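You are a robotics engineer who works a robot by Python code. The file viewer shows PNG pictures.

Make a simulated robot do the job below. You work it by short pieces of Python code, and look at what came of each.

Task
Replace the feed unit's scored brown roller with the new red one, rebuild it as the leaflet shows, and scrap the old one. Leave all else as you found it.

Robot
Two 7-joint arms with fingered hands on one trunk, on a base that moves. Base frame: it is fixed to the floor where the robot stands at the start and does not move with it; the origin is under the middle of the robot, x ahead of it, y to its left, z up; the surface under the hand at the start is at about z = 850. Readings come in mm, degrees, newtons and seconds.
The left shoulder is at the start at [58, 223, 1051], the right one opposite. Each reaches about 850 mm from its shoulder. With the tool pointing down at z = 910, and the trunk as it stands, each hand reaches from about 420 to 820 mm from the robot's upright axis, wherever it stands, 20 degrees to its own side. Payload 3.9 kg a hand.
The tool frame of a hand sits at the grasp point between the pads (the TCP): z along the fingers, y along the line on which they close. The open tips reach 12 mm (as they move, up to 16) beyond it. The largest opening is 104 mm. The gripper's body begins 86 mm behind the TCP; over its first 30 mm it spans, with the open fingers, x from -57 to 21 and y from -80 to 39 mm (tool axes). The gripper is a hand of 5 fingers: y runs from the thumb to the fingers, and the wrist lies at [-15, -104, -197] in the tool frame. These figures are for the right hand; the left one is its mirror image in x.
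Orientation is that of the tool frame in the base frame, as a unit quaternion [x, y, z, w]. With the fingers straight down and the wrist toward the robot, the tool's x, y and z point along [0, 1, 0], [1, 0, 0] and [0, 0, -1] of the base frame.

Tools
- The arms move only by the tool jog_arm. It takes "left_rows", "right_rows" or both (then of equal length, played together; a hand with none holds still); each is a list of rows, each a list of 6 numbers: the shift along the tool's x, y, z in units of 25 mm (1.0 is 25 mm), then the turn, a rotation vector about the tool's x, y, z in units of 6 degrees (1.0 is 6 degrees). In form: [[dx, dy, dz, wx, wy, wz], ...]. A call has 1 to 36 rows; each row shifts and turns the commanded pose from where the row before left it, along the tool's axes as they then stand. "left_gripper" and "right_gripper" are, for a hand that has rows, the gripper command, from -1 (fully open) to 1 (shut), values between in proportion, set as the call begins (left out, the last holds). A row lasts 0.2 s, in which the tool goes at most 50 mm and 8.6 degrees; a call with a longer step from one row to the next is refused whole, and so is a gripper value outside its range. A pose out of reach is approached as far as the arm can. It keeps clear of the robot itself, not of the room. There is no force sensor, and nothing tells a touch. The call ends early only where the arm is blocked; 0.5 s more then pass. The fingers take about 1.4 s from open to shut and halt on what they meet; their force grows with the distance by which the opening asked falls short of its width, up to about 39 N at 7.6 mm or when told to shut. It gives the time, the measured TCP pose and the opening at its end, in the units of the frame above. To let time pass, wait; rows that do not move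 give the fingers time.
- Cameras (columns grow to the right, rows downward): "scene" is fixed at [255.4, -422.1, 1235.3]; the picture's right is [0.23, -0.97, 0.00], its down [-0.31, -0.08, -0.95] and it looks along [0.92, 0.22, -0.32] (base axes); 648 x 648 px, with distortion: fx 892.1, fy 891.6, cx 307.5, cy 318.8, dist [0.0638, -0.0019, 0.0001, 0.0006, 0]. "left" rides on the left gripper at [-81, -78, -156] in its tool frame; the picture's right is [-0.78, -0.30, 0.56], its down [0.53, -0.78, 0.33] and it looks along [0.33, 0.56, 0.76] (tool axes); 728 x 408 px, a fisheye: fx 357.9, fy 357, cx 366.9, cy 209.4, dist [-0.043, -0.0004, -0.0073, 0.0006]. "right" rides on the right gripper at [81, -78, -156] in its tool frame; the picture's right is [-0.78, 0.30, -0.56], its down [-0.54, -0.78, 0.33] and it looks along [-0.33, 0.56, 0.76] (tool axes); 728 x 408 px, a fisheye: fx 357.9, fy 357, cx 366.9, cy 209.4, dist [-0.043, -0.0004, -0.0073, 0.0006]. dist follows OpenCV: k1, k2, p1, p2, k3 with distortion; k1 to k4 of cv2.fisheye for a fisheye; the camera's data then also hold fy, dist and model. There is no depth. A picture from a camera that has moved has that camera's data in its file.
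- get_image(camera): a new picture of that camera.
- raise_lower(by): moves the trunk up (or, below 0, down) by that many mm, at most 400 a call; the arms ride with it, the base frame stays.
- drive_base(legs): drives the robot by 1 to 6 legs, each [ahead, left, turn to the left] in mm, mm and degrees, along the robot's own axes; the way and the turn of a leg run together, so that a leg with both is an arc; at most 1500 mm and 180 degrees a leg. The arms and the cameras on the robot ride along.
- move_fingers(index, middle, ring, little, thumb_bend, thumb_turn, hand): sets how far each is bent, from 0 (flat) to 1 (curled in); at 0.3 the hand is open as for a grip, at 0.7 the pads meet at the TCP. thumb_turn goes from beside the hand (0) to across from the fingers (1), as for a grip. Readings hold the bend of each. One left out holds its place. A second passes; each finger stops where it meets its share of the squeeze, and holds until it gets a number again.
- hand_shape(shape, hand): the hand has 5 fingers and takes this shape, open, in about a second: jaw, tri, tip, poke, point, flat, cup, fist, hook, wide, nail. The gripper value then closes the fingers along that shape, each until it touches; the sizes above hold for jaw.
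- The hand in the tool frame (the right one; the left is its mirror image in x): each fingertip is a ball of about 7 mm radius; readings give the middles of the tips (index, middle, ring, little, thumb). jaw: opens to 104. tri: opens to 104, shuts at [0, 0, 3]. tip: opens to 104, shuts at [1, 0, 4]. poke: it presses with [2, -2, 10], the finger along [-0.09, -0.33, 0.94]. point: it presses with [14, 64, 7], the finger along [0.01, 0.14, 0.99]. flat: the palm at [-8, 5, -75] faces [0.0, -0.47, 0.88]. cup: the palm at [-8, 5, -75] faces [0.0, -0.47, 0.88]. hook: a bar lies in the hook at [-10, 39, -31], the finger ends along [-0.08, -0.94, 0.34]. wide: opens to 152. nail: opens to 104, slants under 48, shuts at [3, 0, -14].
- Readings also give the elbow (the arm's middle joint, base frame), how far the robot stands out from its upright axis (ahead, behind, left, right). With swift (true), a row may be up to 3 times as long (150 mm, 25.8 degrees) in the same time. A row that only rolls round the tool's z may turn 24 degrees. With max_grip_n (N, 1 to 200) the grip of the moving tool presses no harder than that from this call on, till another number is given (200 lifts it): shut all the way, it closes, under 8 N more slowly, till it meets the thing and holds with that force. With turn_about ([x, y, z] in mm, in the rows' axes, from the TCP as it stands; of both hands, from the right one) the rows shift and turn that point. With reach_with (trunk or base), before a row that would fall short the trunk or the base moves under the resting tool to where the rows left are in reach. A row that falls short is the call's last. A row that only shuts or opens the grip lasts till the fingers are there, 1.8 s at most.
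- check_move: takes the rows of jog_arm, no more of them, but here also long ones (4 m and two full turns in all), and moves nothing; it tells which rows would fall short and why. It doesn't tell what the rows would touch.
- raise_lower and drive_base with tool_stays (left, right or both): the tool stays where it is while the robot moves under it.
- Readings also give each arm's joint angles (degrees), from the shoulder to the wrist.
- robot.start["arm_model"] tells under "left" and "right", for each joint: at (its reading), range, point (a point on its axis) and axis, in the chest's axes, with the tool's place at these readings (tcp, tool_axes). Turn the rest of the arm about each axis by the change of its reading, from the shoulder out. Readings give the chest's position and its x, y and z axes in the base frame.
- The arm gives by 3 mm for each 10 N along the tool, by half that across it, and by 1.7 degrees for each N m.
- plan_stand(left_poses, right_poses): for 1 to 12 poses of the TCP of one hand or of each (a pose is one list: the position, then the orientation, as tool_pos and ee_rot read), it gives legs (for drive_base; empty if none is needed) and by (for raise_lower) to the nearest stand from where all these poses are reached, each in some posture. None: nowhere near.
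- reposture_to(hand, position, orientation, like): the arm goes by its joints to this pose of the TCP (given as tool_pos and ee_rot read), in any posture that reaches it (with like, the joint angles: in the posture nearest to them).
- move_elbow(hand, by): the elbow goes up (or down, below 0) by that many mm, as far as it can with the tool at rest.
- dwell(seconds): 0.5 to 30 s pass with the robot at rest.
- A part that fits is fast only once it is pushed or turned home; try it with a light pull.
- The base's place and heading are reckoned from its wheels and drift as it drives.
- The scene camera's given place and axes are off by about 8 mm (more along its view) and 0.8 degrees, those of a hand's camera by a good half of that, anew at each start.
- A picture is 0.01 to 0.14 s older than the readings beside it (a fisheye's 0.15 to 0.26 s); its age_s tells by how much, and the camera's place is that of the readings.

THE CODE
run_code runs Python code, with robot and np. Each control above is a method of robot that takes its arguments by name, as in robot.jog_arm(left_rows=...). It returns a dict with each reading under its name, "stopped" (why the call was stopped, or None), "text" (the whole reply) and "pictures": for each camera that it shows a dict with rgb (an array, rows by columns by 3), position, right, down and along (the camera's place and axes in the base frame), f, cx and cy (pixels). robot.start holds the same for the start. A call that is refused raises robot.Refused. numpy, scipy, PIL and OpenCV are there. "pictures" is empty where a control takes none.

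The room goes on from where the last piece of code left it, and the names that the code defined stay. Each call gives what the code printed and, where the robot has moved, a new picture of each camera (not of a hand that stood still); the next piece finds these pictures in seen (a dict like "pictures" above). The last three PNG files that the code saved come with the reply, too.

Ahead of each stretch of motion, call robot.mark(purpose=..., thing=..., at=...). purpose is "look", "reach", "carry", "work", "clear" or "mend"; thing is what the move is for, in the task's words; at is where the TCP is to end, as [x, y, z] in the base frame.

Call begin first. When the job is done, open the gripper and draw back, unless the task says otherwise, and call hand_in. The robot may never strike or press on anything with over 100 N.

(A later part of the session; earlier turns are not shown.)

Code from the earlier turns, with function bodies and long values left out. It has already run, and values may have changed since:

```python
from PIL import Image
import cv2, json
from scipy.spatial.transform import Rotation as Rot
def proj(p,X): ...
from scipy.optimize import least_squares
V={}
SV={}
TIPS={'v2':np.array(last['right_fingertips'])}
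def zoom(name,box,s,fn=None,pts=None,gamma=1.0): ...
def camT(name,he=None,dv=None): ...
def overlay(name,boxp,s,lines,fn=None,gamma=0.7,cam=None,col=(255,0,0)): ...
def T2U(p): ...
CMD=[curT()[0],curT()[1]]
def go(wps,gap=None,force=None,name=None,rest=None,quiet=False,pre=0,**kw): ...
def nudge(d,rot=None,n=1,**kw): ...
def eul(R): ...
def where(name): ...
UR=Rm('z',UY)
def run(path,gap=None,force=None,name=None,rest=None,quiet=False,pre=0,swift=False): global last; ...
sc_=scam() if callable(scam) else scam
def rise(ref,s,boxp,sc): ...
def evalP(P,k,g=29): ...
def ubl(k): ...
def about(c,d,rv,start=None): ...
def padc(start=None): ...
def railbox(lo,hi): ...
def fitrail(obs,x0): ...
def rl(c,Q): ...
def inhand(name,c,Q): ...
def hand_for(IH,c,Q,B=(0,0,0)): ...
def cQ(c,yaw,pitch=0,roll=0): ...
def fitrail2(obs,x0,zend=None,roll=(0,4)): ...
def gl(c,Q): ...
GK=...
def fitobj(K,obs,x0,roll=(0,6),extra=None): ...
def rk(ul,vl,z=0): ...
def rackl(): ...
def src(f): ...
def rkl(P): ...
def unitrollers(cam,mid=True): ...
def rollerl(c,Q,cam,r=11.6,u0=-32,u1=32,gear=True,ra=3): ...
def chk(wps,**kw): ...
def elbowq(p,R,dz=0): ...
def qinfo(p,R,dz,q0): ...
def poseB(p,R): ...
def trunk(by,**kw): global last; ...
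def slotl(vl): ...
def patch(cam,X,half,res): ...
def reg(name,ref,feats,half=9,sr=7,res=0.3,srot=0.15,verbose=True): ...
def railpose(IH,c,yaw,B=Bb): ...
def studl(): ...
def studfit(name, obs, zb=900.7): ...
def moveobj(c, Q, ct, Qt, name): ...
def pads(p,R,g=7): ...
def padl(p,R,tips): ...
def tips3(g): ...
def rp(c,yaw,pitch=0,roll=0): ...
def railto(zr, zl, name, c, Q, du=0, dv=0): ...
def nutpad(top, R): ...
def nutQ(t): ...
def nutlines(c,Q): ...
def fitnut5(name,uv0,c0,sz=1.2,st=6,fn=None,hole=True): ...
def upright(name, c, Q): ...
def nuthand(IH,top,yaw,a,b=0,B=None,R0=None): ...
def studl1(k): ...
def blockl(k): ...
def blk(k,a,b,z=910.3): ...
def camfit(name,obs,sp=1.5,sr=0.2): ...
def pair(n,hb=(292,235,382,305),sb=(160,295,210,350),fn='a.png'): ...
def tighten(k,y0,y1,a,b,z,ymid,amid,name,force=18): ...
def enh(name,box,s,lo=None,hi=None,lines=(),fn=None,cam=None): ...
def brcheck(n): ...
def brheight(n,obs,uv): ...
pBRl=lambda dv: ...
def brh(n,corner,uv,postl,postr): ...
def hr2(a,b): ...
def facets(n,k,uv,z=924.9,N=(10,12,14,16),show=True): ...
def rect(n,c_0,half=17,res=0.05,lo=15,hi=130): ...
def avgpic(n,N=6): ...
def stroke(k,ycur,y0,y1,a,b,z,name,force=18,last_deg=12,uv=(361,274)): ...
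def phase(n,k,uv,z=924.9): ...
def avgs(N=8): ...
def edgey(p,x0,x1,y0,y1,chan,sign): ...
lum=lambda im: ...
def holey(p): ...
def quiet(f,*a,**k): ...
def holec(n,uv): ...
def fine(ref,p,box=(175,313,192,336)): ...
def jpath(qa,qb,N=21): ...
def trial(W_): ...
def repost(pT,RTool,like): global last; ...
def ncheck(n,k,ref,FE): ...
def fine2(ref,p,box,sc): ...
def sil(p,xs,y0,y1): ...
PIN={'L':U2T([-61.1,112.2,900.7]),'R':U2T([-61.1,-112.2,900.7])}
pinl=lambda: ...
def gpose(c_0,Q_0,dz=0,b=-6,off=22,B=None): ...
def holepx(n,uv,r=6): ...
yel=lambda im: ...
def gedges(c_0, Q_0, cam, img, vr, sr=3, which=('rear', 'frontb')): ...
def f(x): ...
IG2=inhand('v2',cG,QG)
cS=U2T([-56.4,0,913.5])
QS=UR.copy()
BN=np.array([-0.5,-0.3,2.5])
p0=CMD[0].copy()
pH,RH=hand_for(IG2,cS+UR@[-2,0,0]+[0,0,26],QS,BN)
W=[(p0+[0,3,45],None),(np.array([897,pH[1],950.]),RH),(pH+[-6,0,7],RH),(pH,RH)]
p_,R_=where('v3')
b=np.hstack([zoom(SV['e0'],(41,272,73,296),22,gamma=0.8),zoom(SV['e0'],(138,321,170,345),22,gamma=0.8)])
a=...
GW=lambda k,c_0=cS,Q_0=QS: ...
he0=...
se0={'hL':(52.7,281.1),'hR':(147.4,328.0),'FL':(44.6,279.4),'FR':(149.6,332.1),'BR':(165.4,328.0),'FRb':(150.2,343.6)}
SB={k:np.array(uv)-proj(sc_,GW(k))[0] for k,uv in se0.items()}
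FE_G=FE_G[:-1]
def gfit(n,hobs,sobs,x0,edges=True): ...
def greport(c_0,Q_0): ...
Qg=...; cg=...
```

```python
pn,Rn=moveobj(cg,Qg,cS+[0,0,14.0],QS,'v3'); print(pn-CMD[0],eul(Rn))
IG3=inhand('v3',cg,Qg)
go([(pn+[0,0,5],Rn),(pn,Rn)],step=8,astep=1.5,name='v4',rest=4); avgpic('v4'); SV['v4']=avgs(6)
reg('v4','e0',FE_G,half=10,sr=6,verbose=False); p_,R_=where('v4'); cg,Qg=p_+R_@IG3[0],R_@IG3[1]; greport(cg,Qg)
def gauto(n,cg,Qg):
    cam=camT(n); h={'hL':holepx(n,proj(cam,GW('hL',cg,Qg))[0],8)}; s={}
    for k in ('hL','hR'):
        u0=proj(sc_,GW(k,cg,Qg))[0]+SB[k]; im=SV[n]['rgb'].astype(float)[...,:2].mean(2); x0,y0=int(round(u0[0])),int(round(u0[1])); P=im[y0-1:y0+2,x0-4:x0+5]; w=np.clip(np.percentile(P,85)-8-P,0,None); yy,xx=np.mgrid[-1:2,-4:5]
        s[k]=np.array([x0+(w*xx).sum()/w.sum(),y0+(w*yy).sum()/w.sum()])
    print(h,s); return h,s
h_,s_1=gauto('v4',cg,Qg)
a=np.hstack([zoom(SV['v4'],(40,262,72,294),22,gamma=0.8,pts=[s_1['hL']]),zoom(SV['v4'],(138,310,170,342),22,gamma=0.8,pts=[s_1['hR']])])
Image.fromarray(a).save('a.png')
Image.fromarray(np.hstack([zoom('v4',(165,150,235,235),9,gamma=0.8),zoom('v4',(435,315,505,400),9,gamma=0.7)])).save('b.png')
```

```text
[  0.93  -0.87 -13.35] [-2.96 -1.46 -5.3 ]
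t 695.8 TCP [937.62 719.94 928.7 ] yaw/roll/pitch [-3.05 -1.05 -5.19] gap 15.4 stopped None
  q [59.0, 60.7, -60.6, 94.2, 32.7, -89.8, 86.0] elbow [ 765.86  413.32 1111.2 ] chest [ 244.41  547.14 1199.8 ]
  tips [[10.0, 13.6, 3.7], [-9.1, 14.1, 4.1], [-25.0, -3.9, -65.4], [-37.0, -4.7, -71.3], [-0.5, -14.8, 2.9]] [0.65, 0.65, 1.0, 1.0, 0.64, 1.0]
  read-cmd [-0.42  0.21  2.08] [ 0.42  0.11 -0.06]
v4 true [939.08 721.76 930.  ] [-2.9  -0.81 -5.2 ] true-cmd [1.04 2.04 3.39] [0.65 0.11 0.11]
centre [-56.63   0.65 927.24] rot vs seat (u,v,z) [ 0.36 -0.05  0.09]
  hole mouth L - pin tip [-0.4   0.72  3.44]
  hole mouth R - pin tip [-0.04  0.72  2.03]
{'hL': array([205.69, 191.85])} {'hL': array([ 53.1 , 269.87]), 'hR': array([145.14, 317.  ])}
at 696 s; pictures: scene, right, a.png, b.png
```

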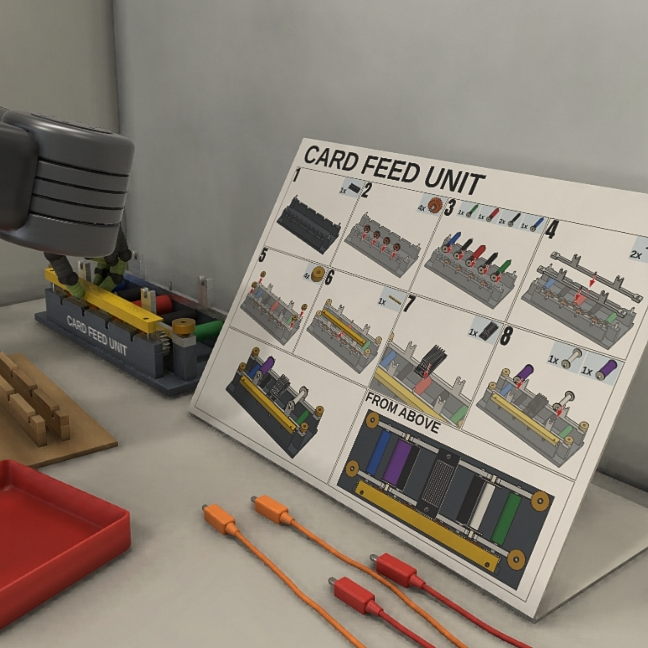

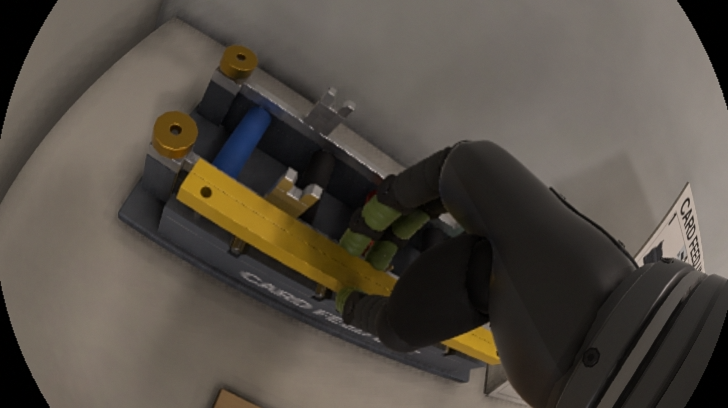

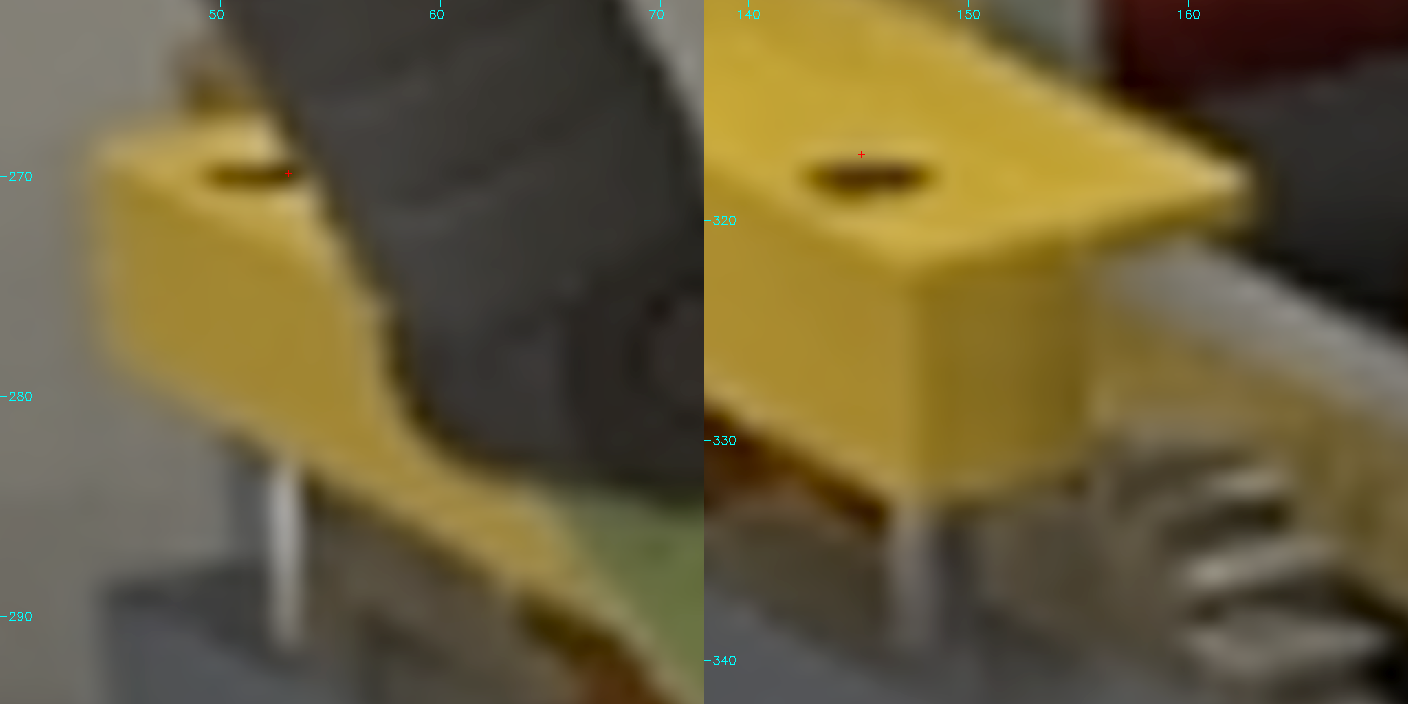

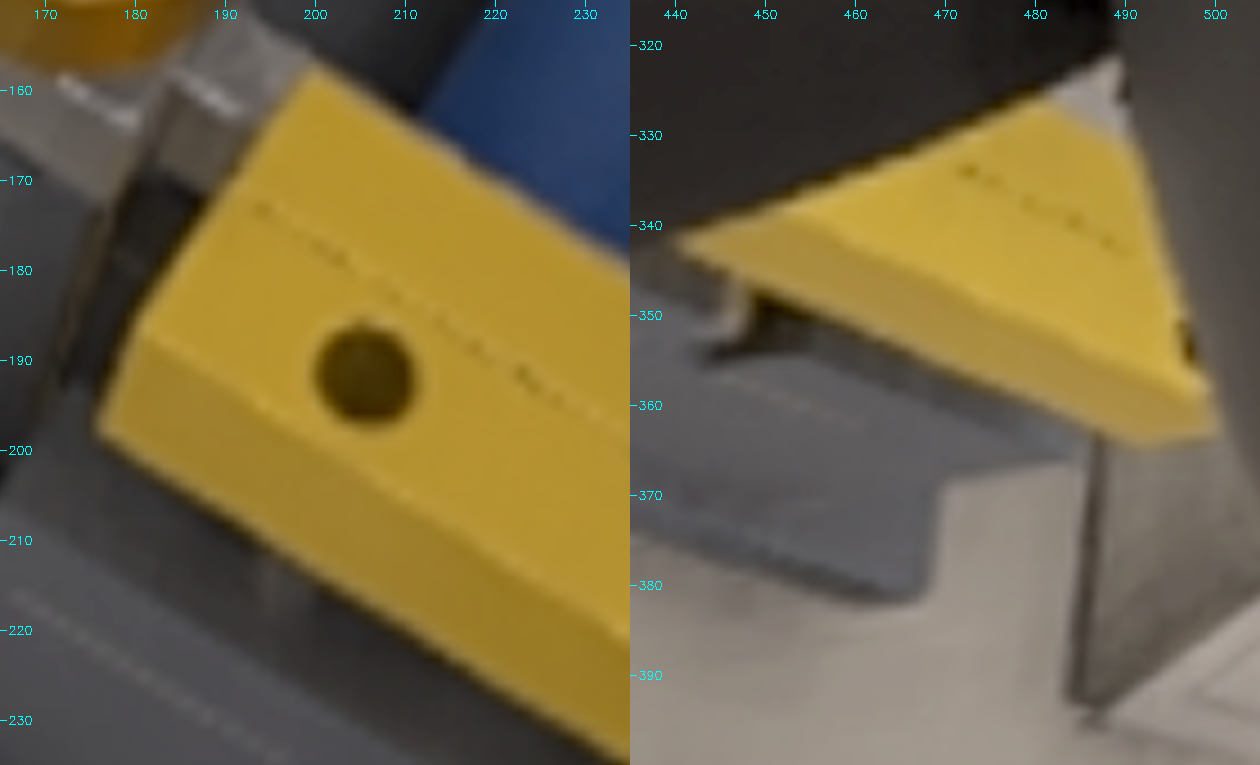

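```python
cg,Qg=gfit('v4',{'hL':h_['hL'],'BL':(199.9,157.1),'FL':(180.3,185.9),'FLb':(175.7,198.4),'hR':(497.9,353)},{'hL':(51.7,270.0),'hR':(145.5,318.05),'FL':(44.2,268.2),'FR':(147.5,322.1),'BR':(163.3,318.0),'FRb':(148.3,333.3)},(cg,Qg))
IG4=inhand('v4',cg,Qg); print(IG4[0],np.degrees(Rot.from_matrix(IG4[1]@IG3[1].T).as_rotvec()))
```

```text
res [ 2.6  1.4 -0.8  1.1 -0.4  0.1 -0.3 -0.8 -3.4 -0.1  1.9 -0.8 -0.8 -0.8 -0.2 -0.6 -0.4 -0.4  0.1  0.5 -1.3  0.4] edge mean -0.14
centre [-56.48   1.14 926.23] rot vs seat (u,v,z) [ 0.7   0.76 -0.6 ]
  hole mouth L - pin tip [0.95 1.33 3.16]
  hole mouth R - pin tip [-1.42  1.37  0.44]
[-23.27   1.49   4.14] [0.83 0.24 0.71]
at 696 s; pictures: none, as the robot has not moved
```

```python
Qt=Rot.from_rotvec(np.radians([0,0.4,0])).as_matrix()@QS
pn,Rn=moveobj(cg,Qg,cS+[0,0,13.0],Qt,'v4'); print(pn-CMD[0],eul(Rn))
run([((CMD[0]+pn)/2,Rot.from_rotvec(0.5*Rot.from_matrix(Rn@CMD[1].T).as_rotvec()).as_matrix()@CMD[1]),(pn,Rn)],name='v5',rest=3); avgpic('v5'); SV['v5']=avgs(6)
reg('v5','v4',[(176,129,924.9),(241,56,924.9),(119,213,857),(160,230,857),(248,276,880),(295,299,880),(466,381,853),(331,92,943.5),(350,106,943.5),(291,175,943.5),(313,191,943.5),(469,368,857)],half=9,sr=5); p_,R_=where('v5'); cg,Qg=p_+R_@IG4[0],R_@IG4[1]; greport(cg,Qg)
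def gshow(n):
    a=np.hstack([zoom(SV[n],(40,262,72,294),22,gamma=0.8),zoom(SV[n],(138,310,170,342),22,gamma=0.8)])
    Image.fromarray(a).save('a.png')
    Image.fromarray(np.hstack([zoom(n,(165,150,235,235),9,gamma=0.7),zoom(n,(435,315,505,400),9,gamma=0.7)])).save('b.png')
gshow('v5'); print(holepx('v5',(205.7,192),8))
```

```text
[-0.2  -1.11 -0.02] [-2.29 -2.1  -5.68]
t 697.2 TCP [937.32 718.26 928.6 ] yaw/roll/pitch [-2.34 -1.85 -5.52] gap 15.9 stopped None
  q [59.0, 60.7, -60.8, 94.6, 32.2, -90.2, 85.5] elbow [ 765.86  413.32 1111.2 ] chest [ 244.41  547.14 1199.8 ]
  tips [[7.6, 13.4, 4.1], [-9.1, 14.1, 4.1], [-25.0, -3.9, -65.4], [-37.0, -4.7, -71.3], [-1.7, -14.6, 2.5]] [0.65, 0.65, 1.0, 1.0, 0.63, 1.0]
  read-cmd [-0.52 -0.35  2.01] [ 0.25  0.15 -0.03]
reg 12 dv [ 0.61  0.82  0.98  0.23 -0.07  0.04] res px [-0.   0.2  0.1 -0.1  0.1  0.  -0.1  0.1  0.3  0.1 -0.2 -0.1 -0.1  0.1  0.1 -0.2 -0.1 -0.1  0.1  0.  -0.1 -0.1 -0.1  0.1]
  ref-now [0.92 2.03 0.67] [ 0.86  0.38 -0.5 ]
v5 true [938.16 719.74 929.33] [-2.33 -1.61 -5.59] true-cmd [0.32 1.12 2.74] [0.49 0.09 0.01]
centre [-57.15  -0.94 925.92] rot vs seat (u,v,z) [-0.16  0.37 -0.11]
  hole mouth L - pin tip [-0.64 -0.96  1.14]
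  hole mouth R - pin tip [-1.05 -0.95  1.76]
[210.04 187.06]
at 697 s; pictures: scene, a.png, b.png
```

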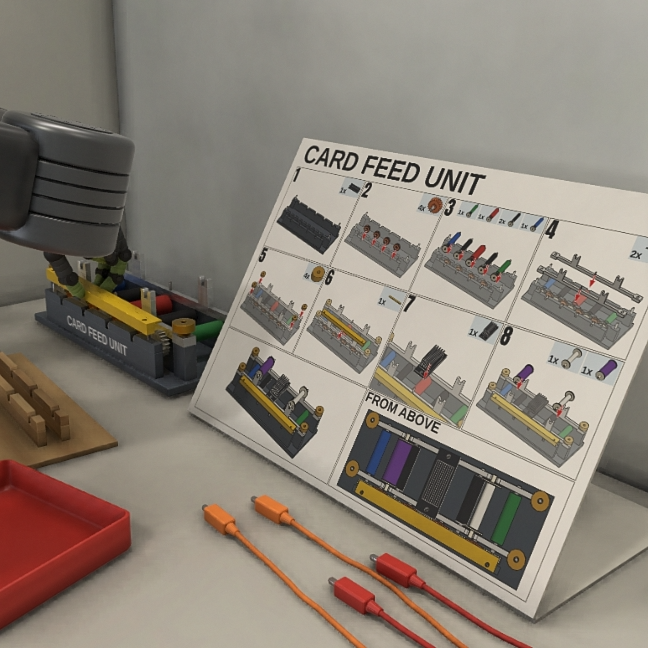

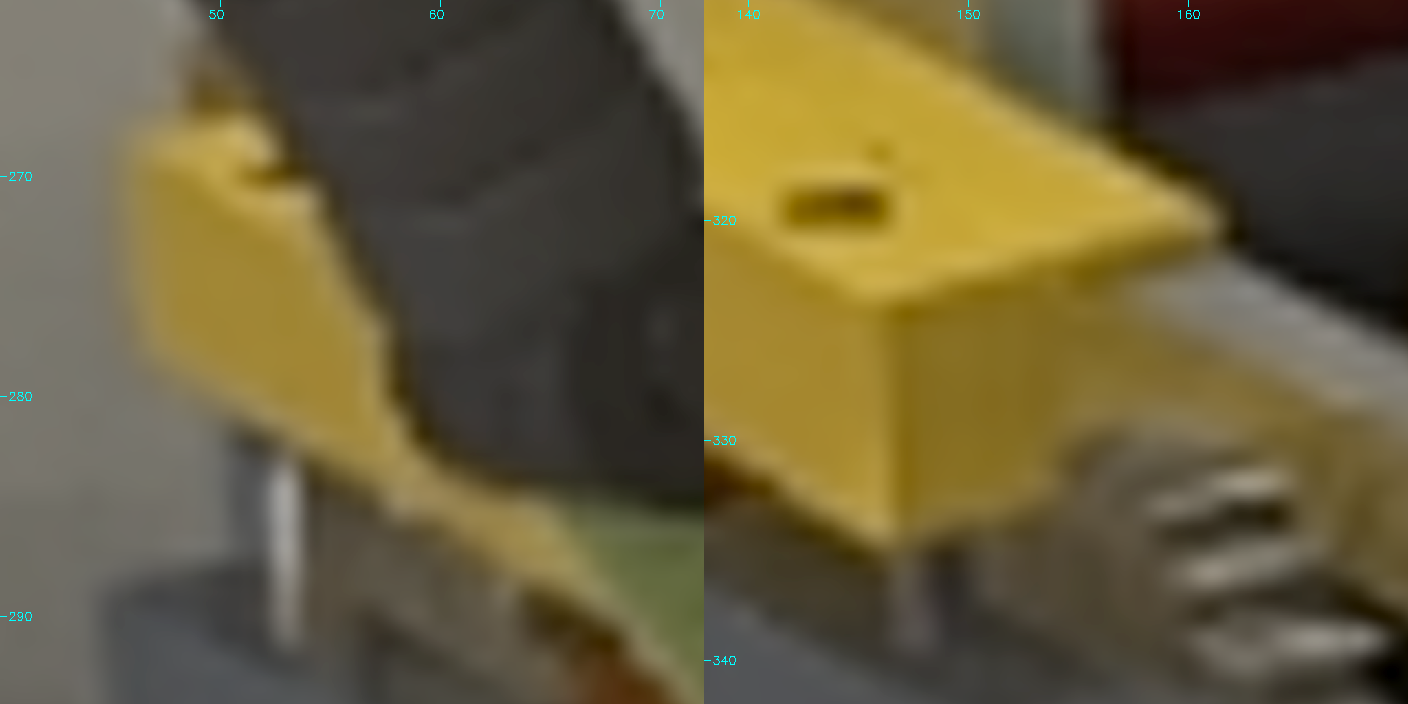

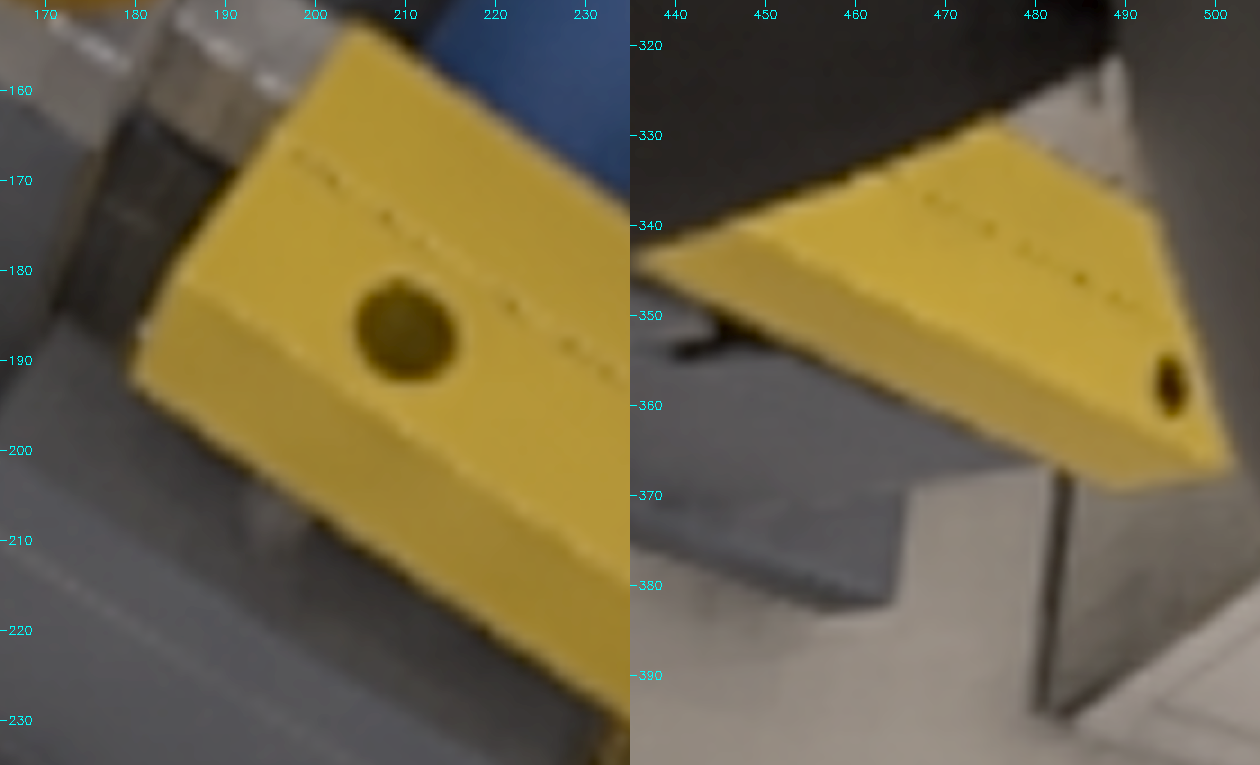

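```python
cg,Qg=gfit('v5',{'hL':(210.04,187.06),'BL':(204.4,152),'FL':(184.3,180.7),'FLb':(179.4,193),'hR':holepx('v5',(495,357.7),4)},{'hL':(53.3,270.0),'hR':(144.0,319.3),'FL':(45.7,268.0),'FR':(146.2,323.6),'BR':(162,319.8),'FRb':(146.6,335)},(cg,Qg))
IG5=inhand('v5',cg,Qg); print(IG5[0],np.degrees(Rot.from_matrix(IG5[1]@IG4[1].T).as_rotvec()),np.degrees(Rot.from_matrix(IG5[1]@IG2[1].T).as_rotvec()))
for n in ('v2','v3','v4','v5'): print(n,TIPS[n][[0,1,4]].tolist())
Image.fromarray(np.hstack([zoom(n,(325,215,405,320),6,gamma=0.7) for n in ('v2','v3','v4','v5')])).save('a.png')
Image.fromarray(np.hstack([zoom(SV[n],(60,250,130,310),9,gamma=0.7) for n in ('v4','v5')])).save('b.png')
```

```text
res [ 1.4  1.5 -0.   1.5 -0.2 -1.  -1.1 -1.1 -0.3 -0.3  0.2 -0.3 -0.4  0.2 -0.6  0.1 -1.  -0.2 -0.1 -0.  -0.9  0.3] edge mean -0.1
centre [-57.93  -1.51 926.26] rot vs seat (u,v,z) [ 0.88  0.49 -1.51]
  hole mouth L - pin tip [ 1.31 -1.25  3.51]
  hole mouth R - pin tip [-4.61 -1.1   0.11]
[-23.88   0.77   3.74] [0.19 0.88 1.5 ] [ 0.43  2.27 -0.07]
v2 [[9.0, 12.7, 3.6], [-8.6, 13.1, 2.8], [0.2, -14.9, 2.6]]
v3 [[9.3, 13.8, 5.0], [-8.6, 13.8, 4.7], [-1.2, -14.6, 1.9]]
v4 [[10.0, 13.6, 3.7], [-9.1, 14.1, 4.1], [-0.5, -14.8, 2.9]]
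v5 [[7.6, 13.4, 4.1], [-9.1, 14.1, 4.1], [-1.7, -14.6, 2.5]]
at 697 s; pictures: a.png, b.png
```

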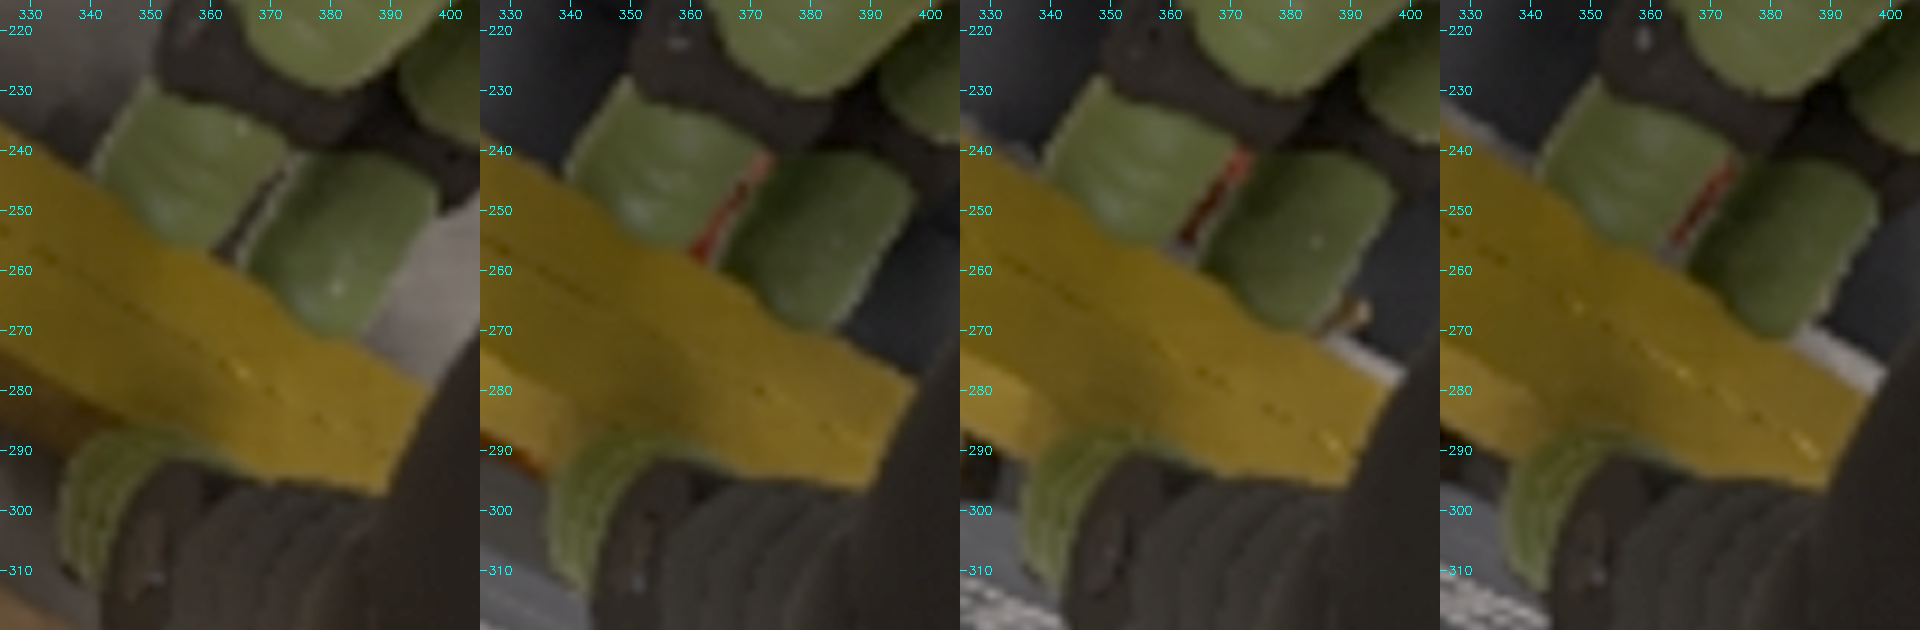

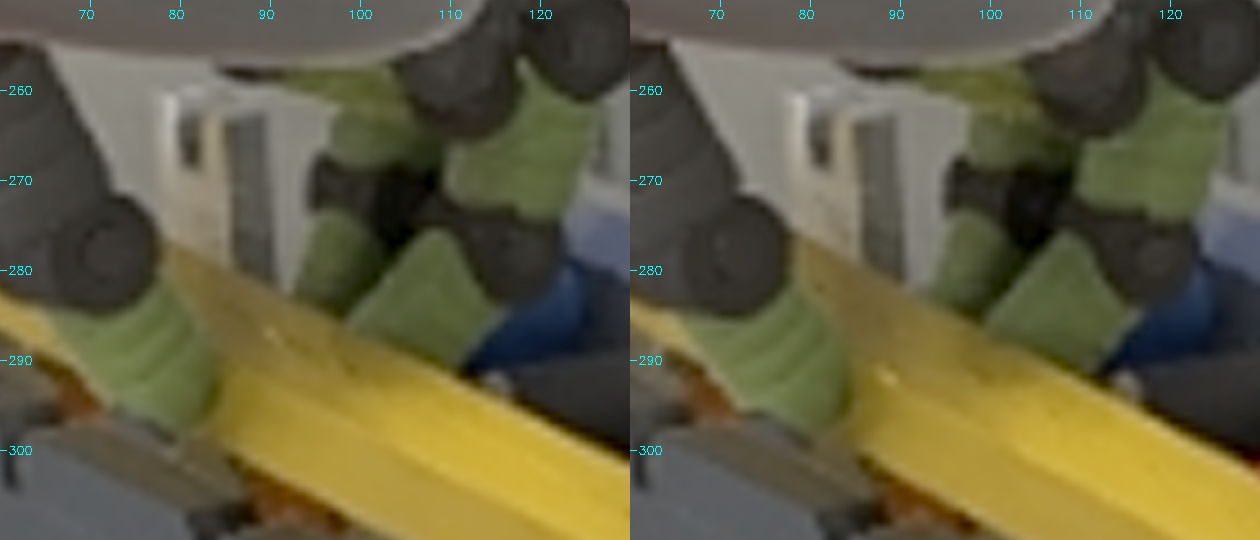

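```python
Qt=Rot.from_rotvec(np.radians([0.2,0.2,0])).as_matrix()@QS
pn,Rn=moveobj(cg,Qg,cS+[0,-0.1,14.2],Qt,'v5'); print(pn-CMD[0],eul(Rn))
def interp(pn,Rn,ts,lift=()):
    rv=Rot.from_matrix(Rn@CMD[1].T).as_rotvec()
    return [(CMD[0]+(pn-CMD[0])*t+[0,0,lift[i] if i<len(lift) else 0],Rot.from_rotvec(rv*t).as_matrix()@CMD[1]) for i,t in enumerate(ts)]
run(interp(pn,Rn,(0.1,0.45,0.8,1),lift=(1.3,0.9,0.4)),force=22,name='v6',rest=4); avgpic('v6'); SV['v6']=avgs(6)
FE_V=[(176,129,924.9),(241,56,924.9),(119,213,857),(160,230,857),(248,276,880),(295,299,880),(466,381,853),(331,92,943.5),(350,106,943.5),(291,175,943.5),(313,191,943.5),(469,368,857)]
reg('v6','v4',FE_V,half=9,sr=5,verbose=False); p_,R_=where('v6'); cg,Qg=p_+R_@IG5[0],R_@IG5[1]; greport(cg,Qg)
gshow('v6'); print(holepx('v6',(209,188),8),holepx('v6',(495,357),4))
```

```text
[0.9  1.42 1.15] [-0.72 -2.62 -6.03]
t 699.0 TCP [937.73 718.91 930.1 ] yaw/roll/pitch [-1.12 -2.57 -5.78] gap 15.8 stopped None
  q [59.4, 60.6, -61.0, 94.4, 32.2, -90.0, 84.0] elbow [ 763.    420.22 1113.7 ] chest [ 244.41  547.14 1199.8 ]
  tips [[9.1, 14.5, 4.4], [-9.1, 14.1, 4.1], [-25.0, -3.9, -65.4], [-37.0, -4.7, -71.3], [-1.7, -14.6, 2.5]] [0.65, 0.64, 1.0, 1.0, 0.63, 1.0]
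  read-cmd [-1.01 -1.12  2.35] [ 0.09  0.23 -0.4 ]
v6 true [939.12 721.28 931.16] [-1.12 -2.17 -5.77] true-cmd [0.38 1.24 3.41] [ 0.48  0.24 -0.35]
centre [-56.49   0.02 928.37] rot vs seat (u,v,z) [ 0.2   0.34 -0.36]
  hole mouth L - pin tip [0.54 0.09 4.28]
  hole mouth R - pin tip [-0.88  0.1   3.52]
[208.82 188.51] [492.17 354.26]
at 699 s; pictures: scene, a.png, b.png
```

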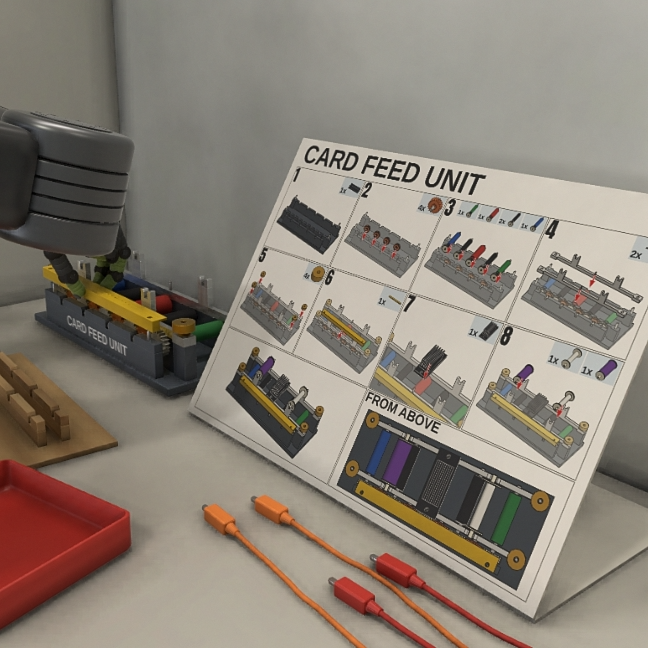

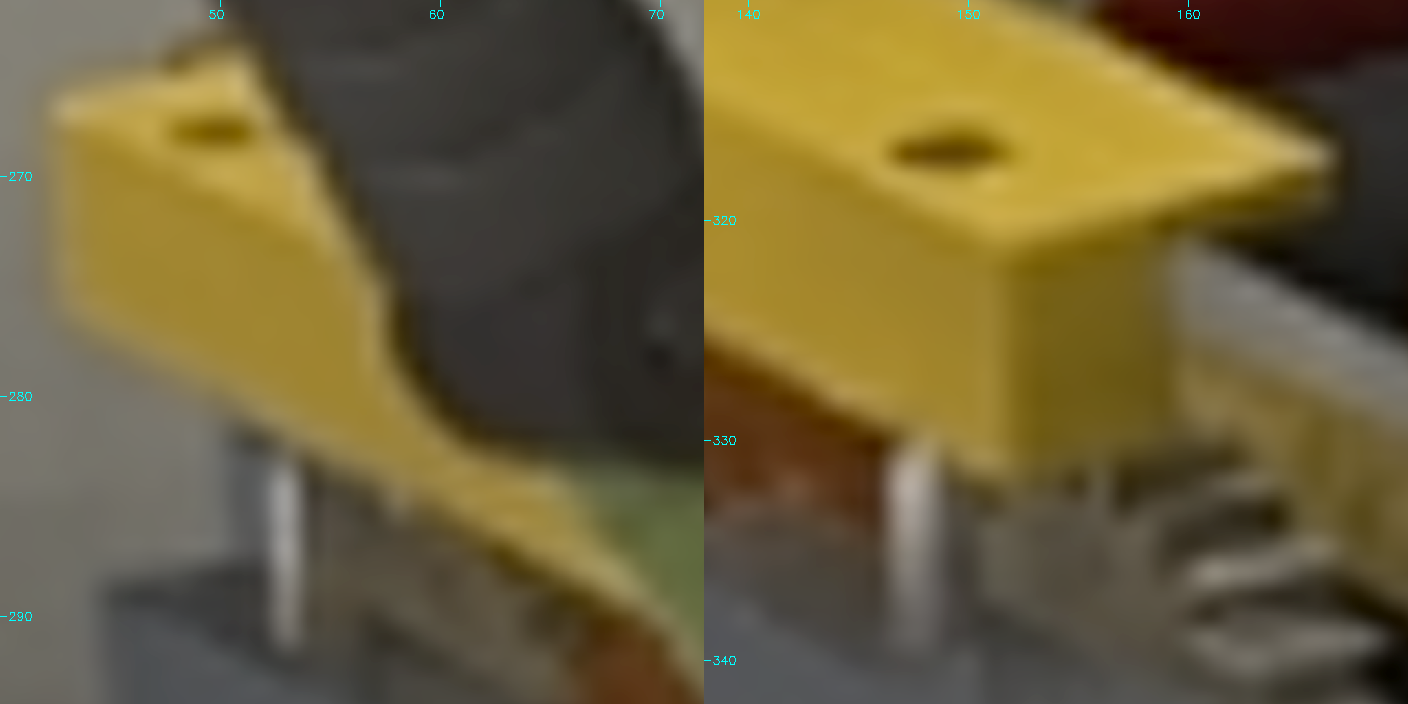

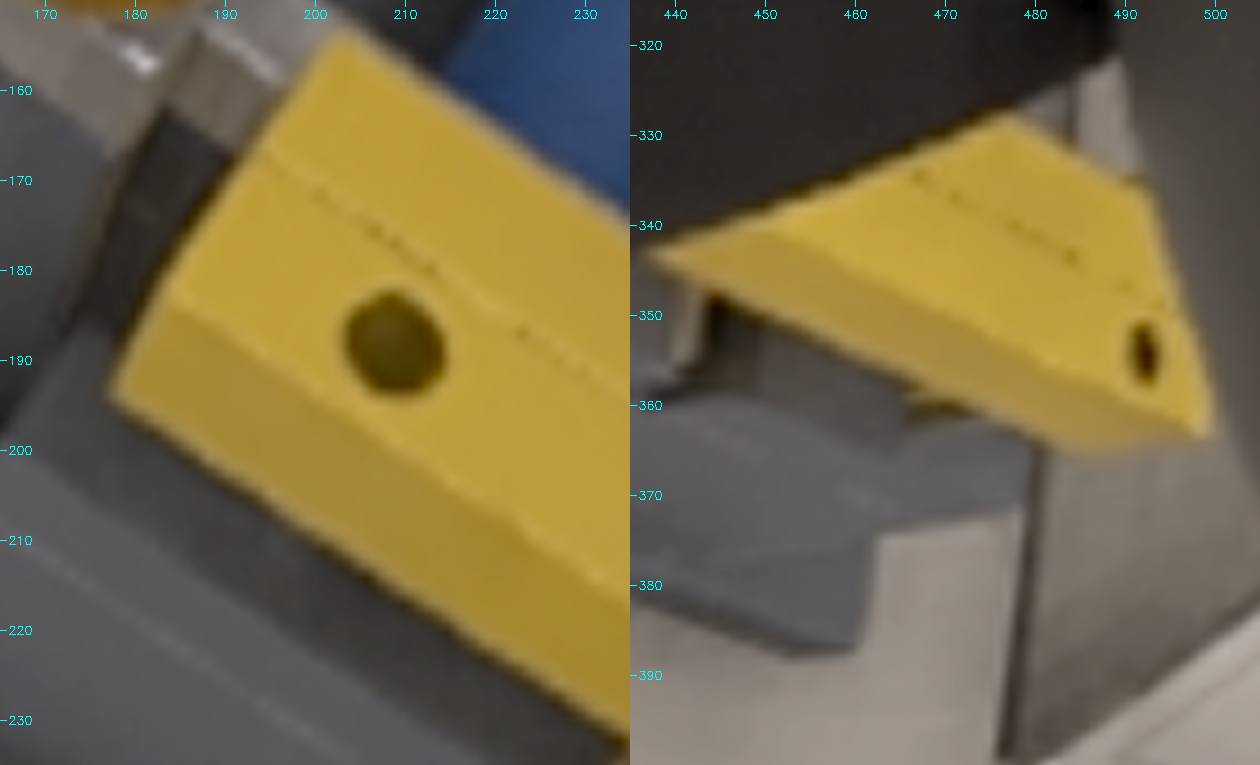

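```python
cg,Qg=gfit('v6',{'hL':(208.82,188.51),'BL':(203,153.2),'FL':(183,181.6),'FLb':(177,194.6),'hR':(492.17,354.26),'FR':(499.7,363.5)},{'hL':(49.7,268.0),'hR':(149.1,316.9),'FL':(42.2,266.1),'FR':(151.8,321.2),'BR':(167,316.8),'FRb':(152.2,332.4)},(cg,Qg))
IG6=inhand('v6',cg,Qg); print(IG6[0],np.degrees(Rot.from_matrix(IG6[1]@IG5[1].T).as_rotvec()),np.degrees(Rot.from_matrix(IG6[1]@IG2[1].T).as_rotvec()))
Image.fromarray(np.hstack([zoom(n,(325,215,405,320),6,gamma=0.7) for n in ('v4','v5','v6')])).save('a.png')
```

```text
res [ 1.7  0.8 -1.5  0.3 -0.7  0.  -0.7 -1.1  0.3 -0.3  0.4  0.7  2.6 -0.5 -0.7  0.7 -0.4 -0.4 -0.9 -0.   0.1  1.6 -1.4  0.7] edge mean -0.18
centre [-55.85   0.29 927.91] rot vs seat (u,v,z) [1.42 1.35 1.08]
  hole mouth L - pin tip [-1.83  0.48  6.32]
  hole mouth R - pin tip [2.34 0.55 0.74]
[-23.58   1.36   4.25] [ 0.97  1.35 -1.35] [ 1.43  3.62 -1.4 ]
at 699 s; pictures: a.png
```

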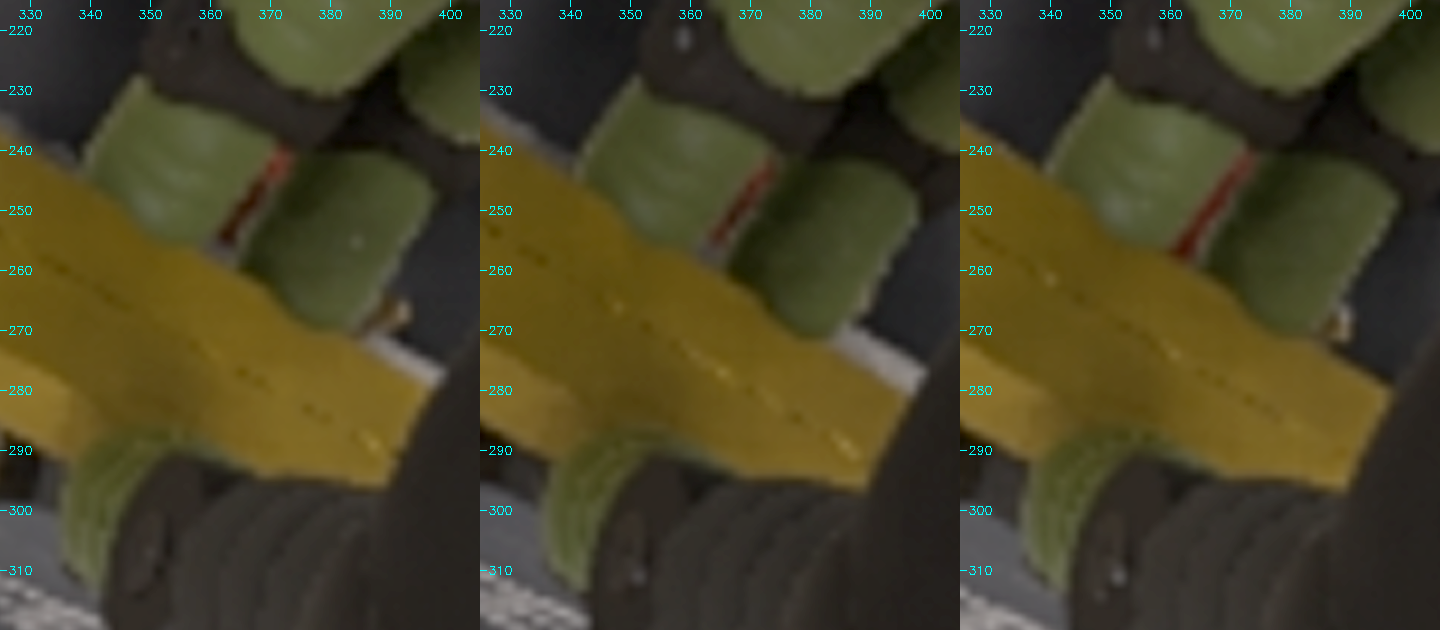

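```python
def gmeas(n,IGp):
    avgpic(n); SV[n]=avgs(6)
    quiet(reg,n,'v4',FE_V,half=9,sr=5,verbose=False); p_,R_=where(n); c_0,Q_0=p_+R_@IGp[0],R_@IGp[1]; cam=camT(n)
    h={'hL':holepx(n,proj(cam,GW('hL',c_0,Q_0))[0],8)}; h['hL']=holepx(n,h['hL'],8)
    # right hole in the scene: darkest elongated blob inside the yellow top
    im=SV[n]['rgb'].astype(np.float32); g=cv2.GaussianBlur(im[...,:2].mean(2),(0,0),0.5); s={}
    for k,sr in (('hR',6),('hL',3)):
        u0=proj(sc_,GW(k,c_0,Q_0))[0]+SB[k]; x0,y0=int(round(u0[0])),int(round(u0[1])); best=None
        for y in range(y0-4,y0+5):
            for x_ in range(x0-sr,x0+sr+1):
                sc0=min(g[y-2,x_-1:x_+2].mean(),g[y+2,x_-1:x_+2].mean())-g[y,x_-1:x_+2].mean()
                if best is None or sc0>best[0]: best=(sc0,x_,y)
        _,x0,y0=best; P=im[y0-1:y0+2,x0-4:x0+5,:2].mean(2); w=np.clip(np.percentile(P,80)-10-P,0,None); w[im[y0-1:y0+2,x0-4:x0+5,2]>im[y0-1:y0+2,x0-4:x0+5,0]*0.7]=0; yy,xx=np.mgrid[-1:2,-4:5]
        if best[0]>15: s[k]=np.array([x0+(w*xx).sum()/w.sum(),y0+(w*yy).sum()/w.sum()])
    if 'hL' in s and s['hL'][0]>51.5: s.pop('hL')
    print(h,s)
    c_0,Q_0=gfit(n,h,s,(c_0,Q_0))
    a=np.hstack([overlay(SV[n],(40,262,72,294),22,[L_+0 for L_ in gl(c_0,Q_0)],cam=sc_),overlay(SV[n],(138,310,170,342),22,gl(c_0,Q_0),cam=sc_)]); b=np.hstack([zoom(SV[n],(40,262,72,294),22,gamma=0.8),zoom(SV[n],(138,310,170,342),22,gamma=0.8)])
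    Image.fromarray(np.vstack([b,a])).save('a.png')
    Image.fromarray(np.hstack([overlay(n,(165,150,235,235),9,gl(c_0,Q_0)),overlay(n,(435,315,505,400),9,gl(c_0,Q_0))])).save('b.png')
    IGn=inhand(n,c_0,Q_0); print('in hand',IGn[0].round(1),'change',np.degrees(Rot.from_matrix(IGn[1]@IGp[1].T).as_rotvec()).round(2))
    return c_0,Q_0,IGn
nudge((-2.2,-0.5,0),n=3,name='v7',rest=2)
cg,Qg,IG7=gmeas('v7',IG6)
```

```text
t 700.1 TCP [936.53 720.27 930.4 ] yaw/roll/pitch [-1.12 -2.57 -5.78] gap 15.8 stopped None
  q [59.4, 60.5, -60.9, 94.6, 32.1, -90.2, 84.1] elbow [ 764.74  416.68 1115.8 ] chest [ 244.41  547.14 1199.8 ]
  tips [[9.1, 14.5, 4.4], [-9.1, 14.1, 4.1], [-25.0, -3.9, -65.4], [-37.0, -4.7, -71.3], [-1.7, -14.6, 2.5]] [0.65, 0.64, 1.0, 1.0, 0.63, 1.0]
  read-cmd [-0.01  0.74  2.65] [ 0.09  0.23 -0.4 ]
v7 true [937.76 721.81 931.22] [-1.11 -2.18 -5.78] true-cmd [1.22 2.28 3.48] [ 0.48  0.23 -0.34]
{'hL': array([208.84, 188.45])} {'hR': array([147.83, 317.16]), 'hL': array([ 51.23, 267.87])}
res [ 1.1 -0.6 -1.1  0.5 -7.8  0.6] edge mean -0.03
centre [-57.03   1.   927.57] rot vs seat (u,v,z) [1.42 3.5  1.06]
  hole mouth L - pin tip [-3.38  1.19  6.17]
  hole mouth R - pin tip [0.59 1.26 0.59]
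in hand [-23.4   1.5   4.7] change [ 2.16 -0.06 -0.08]
at 700 s; pictures: scene, a.png, b.png
```

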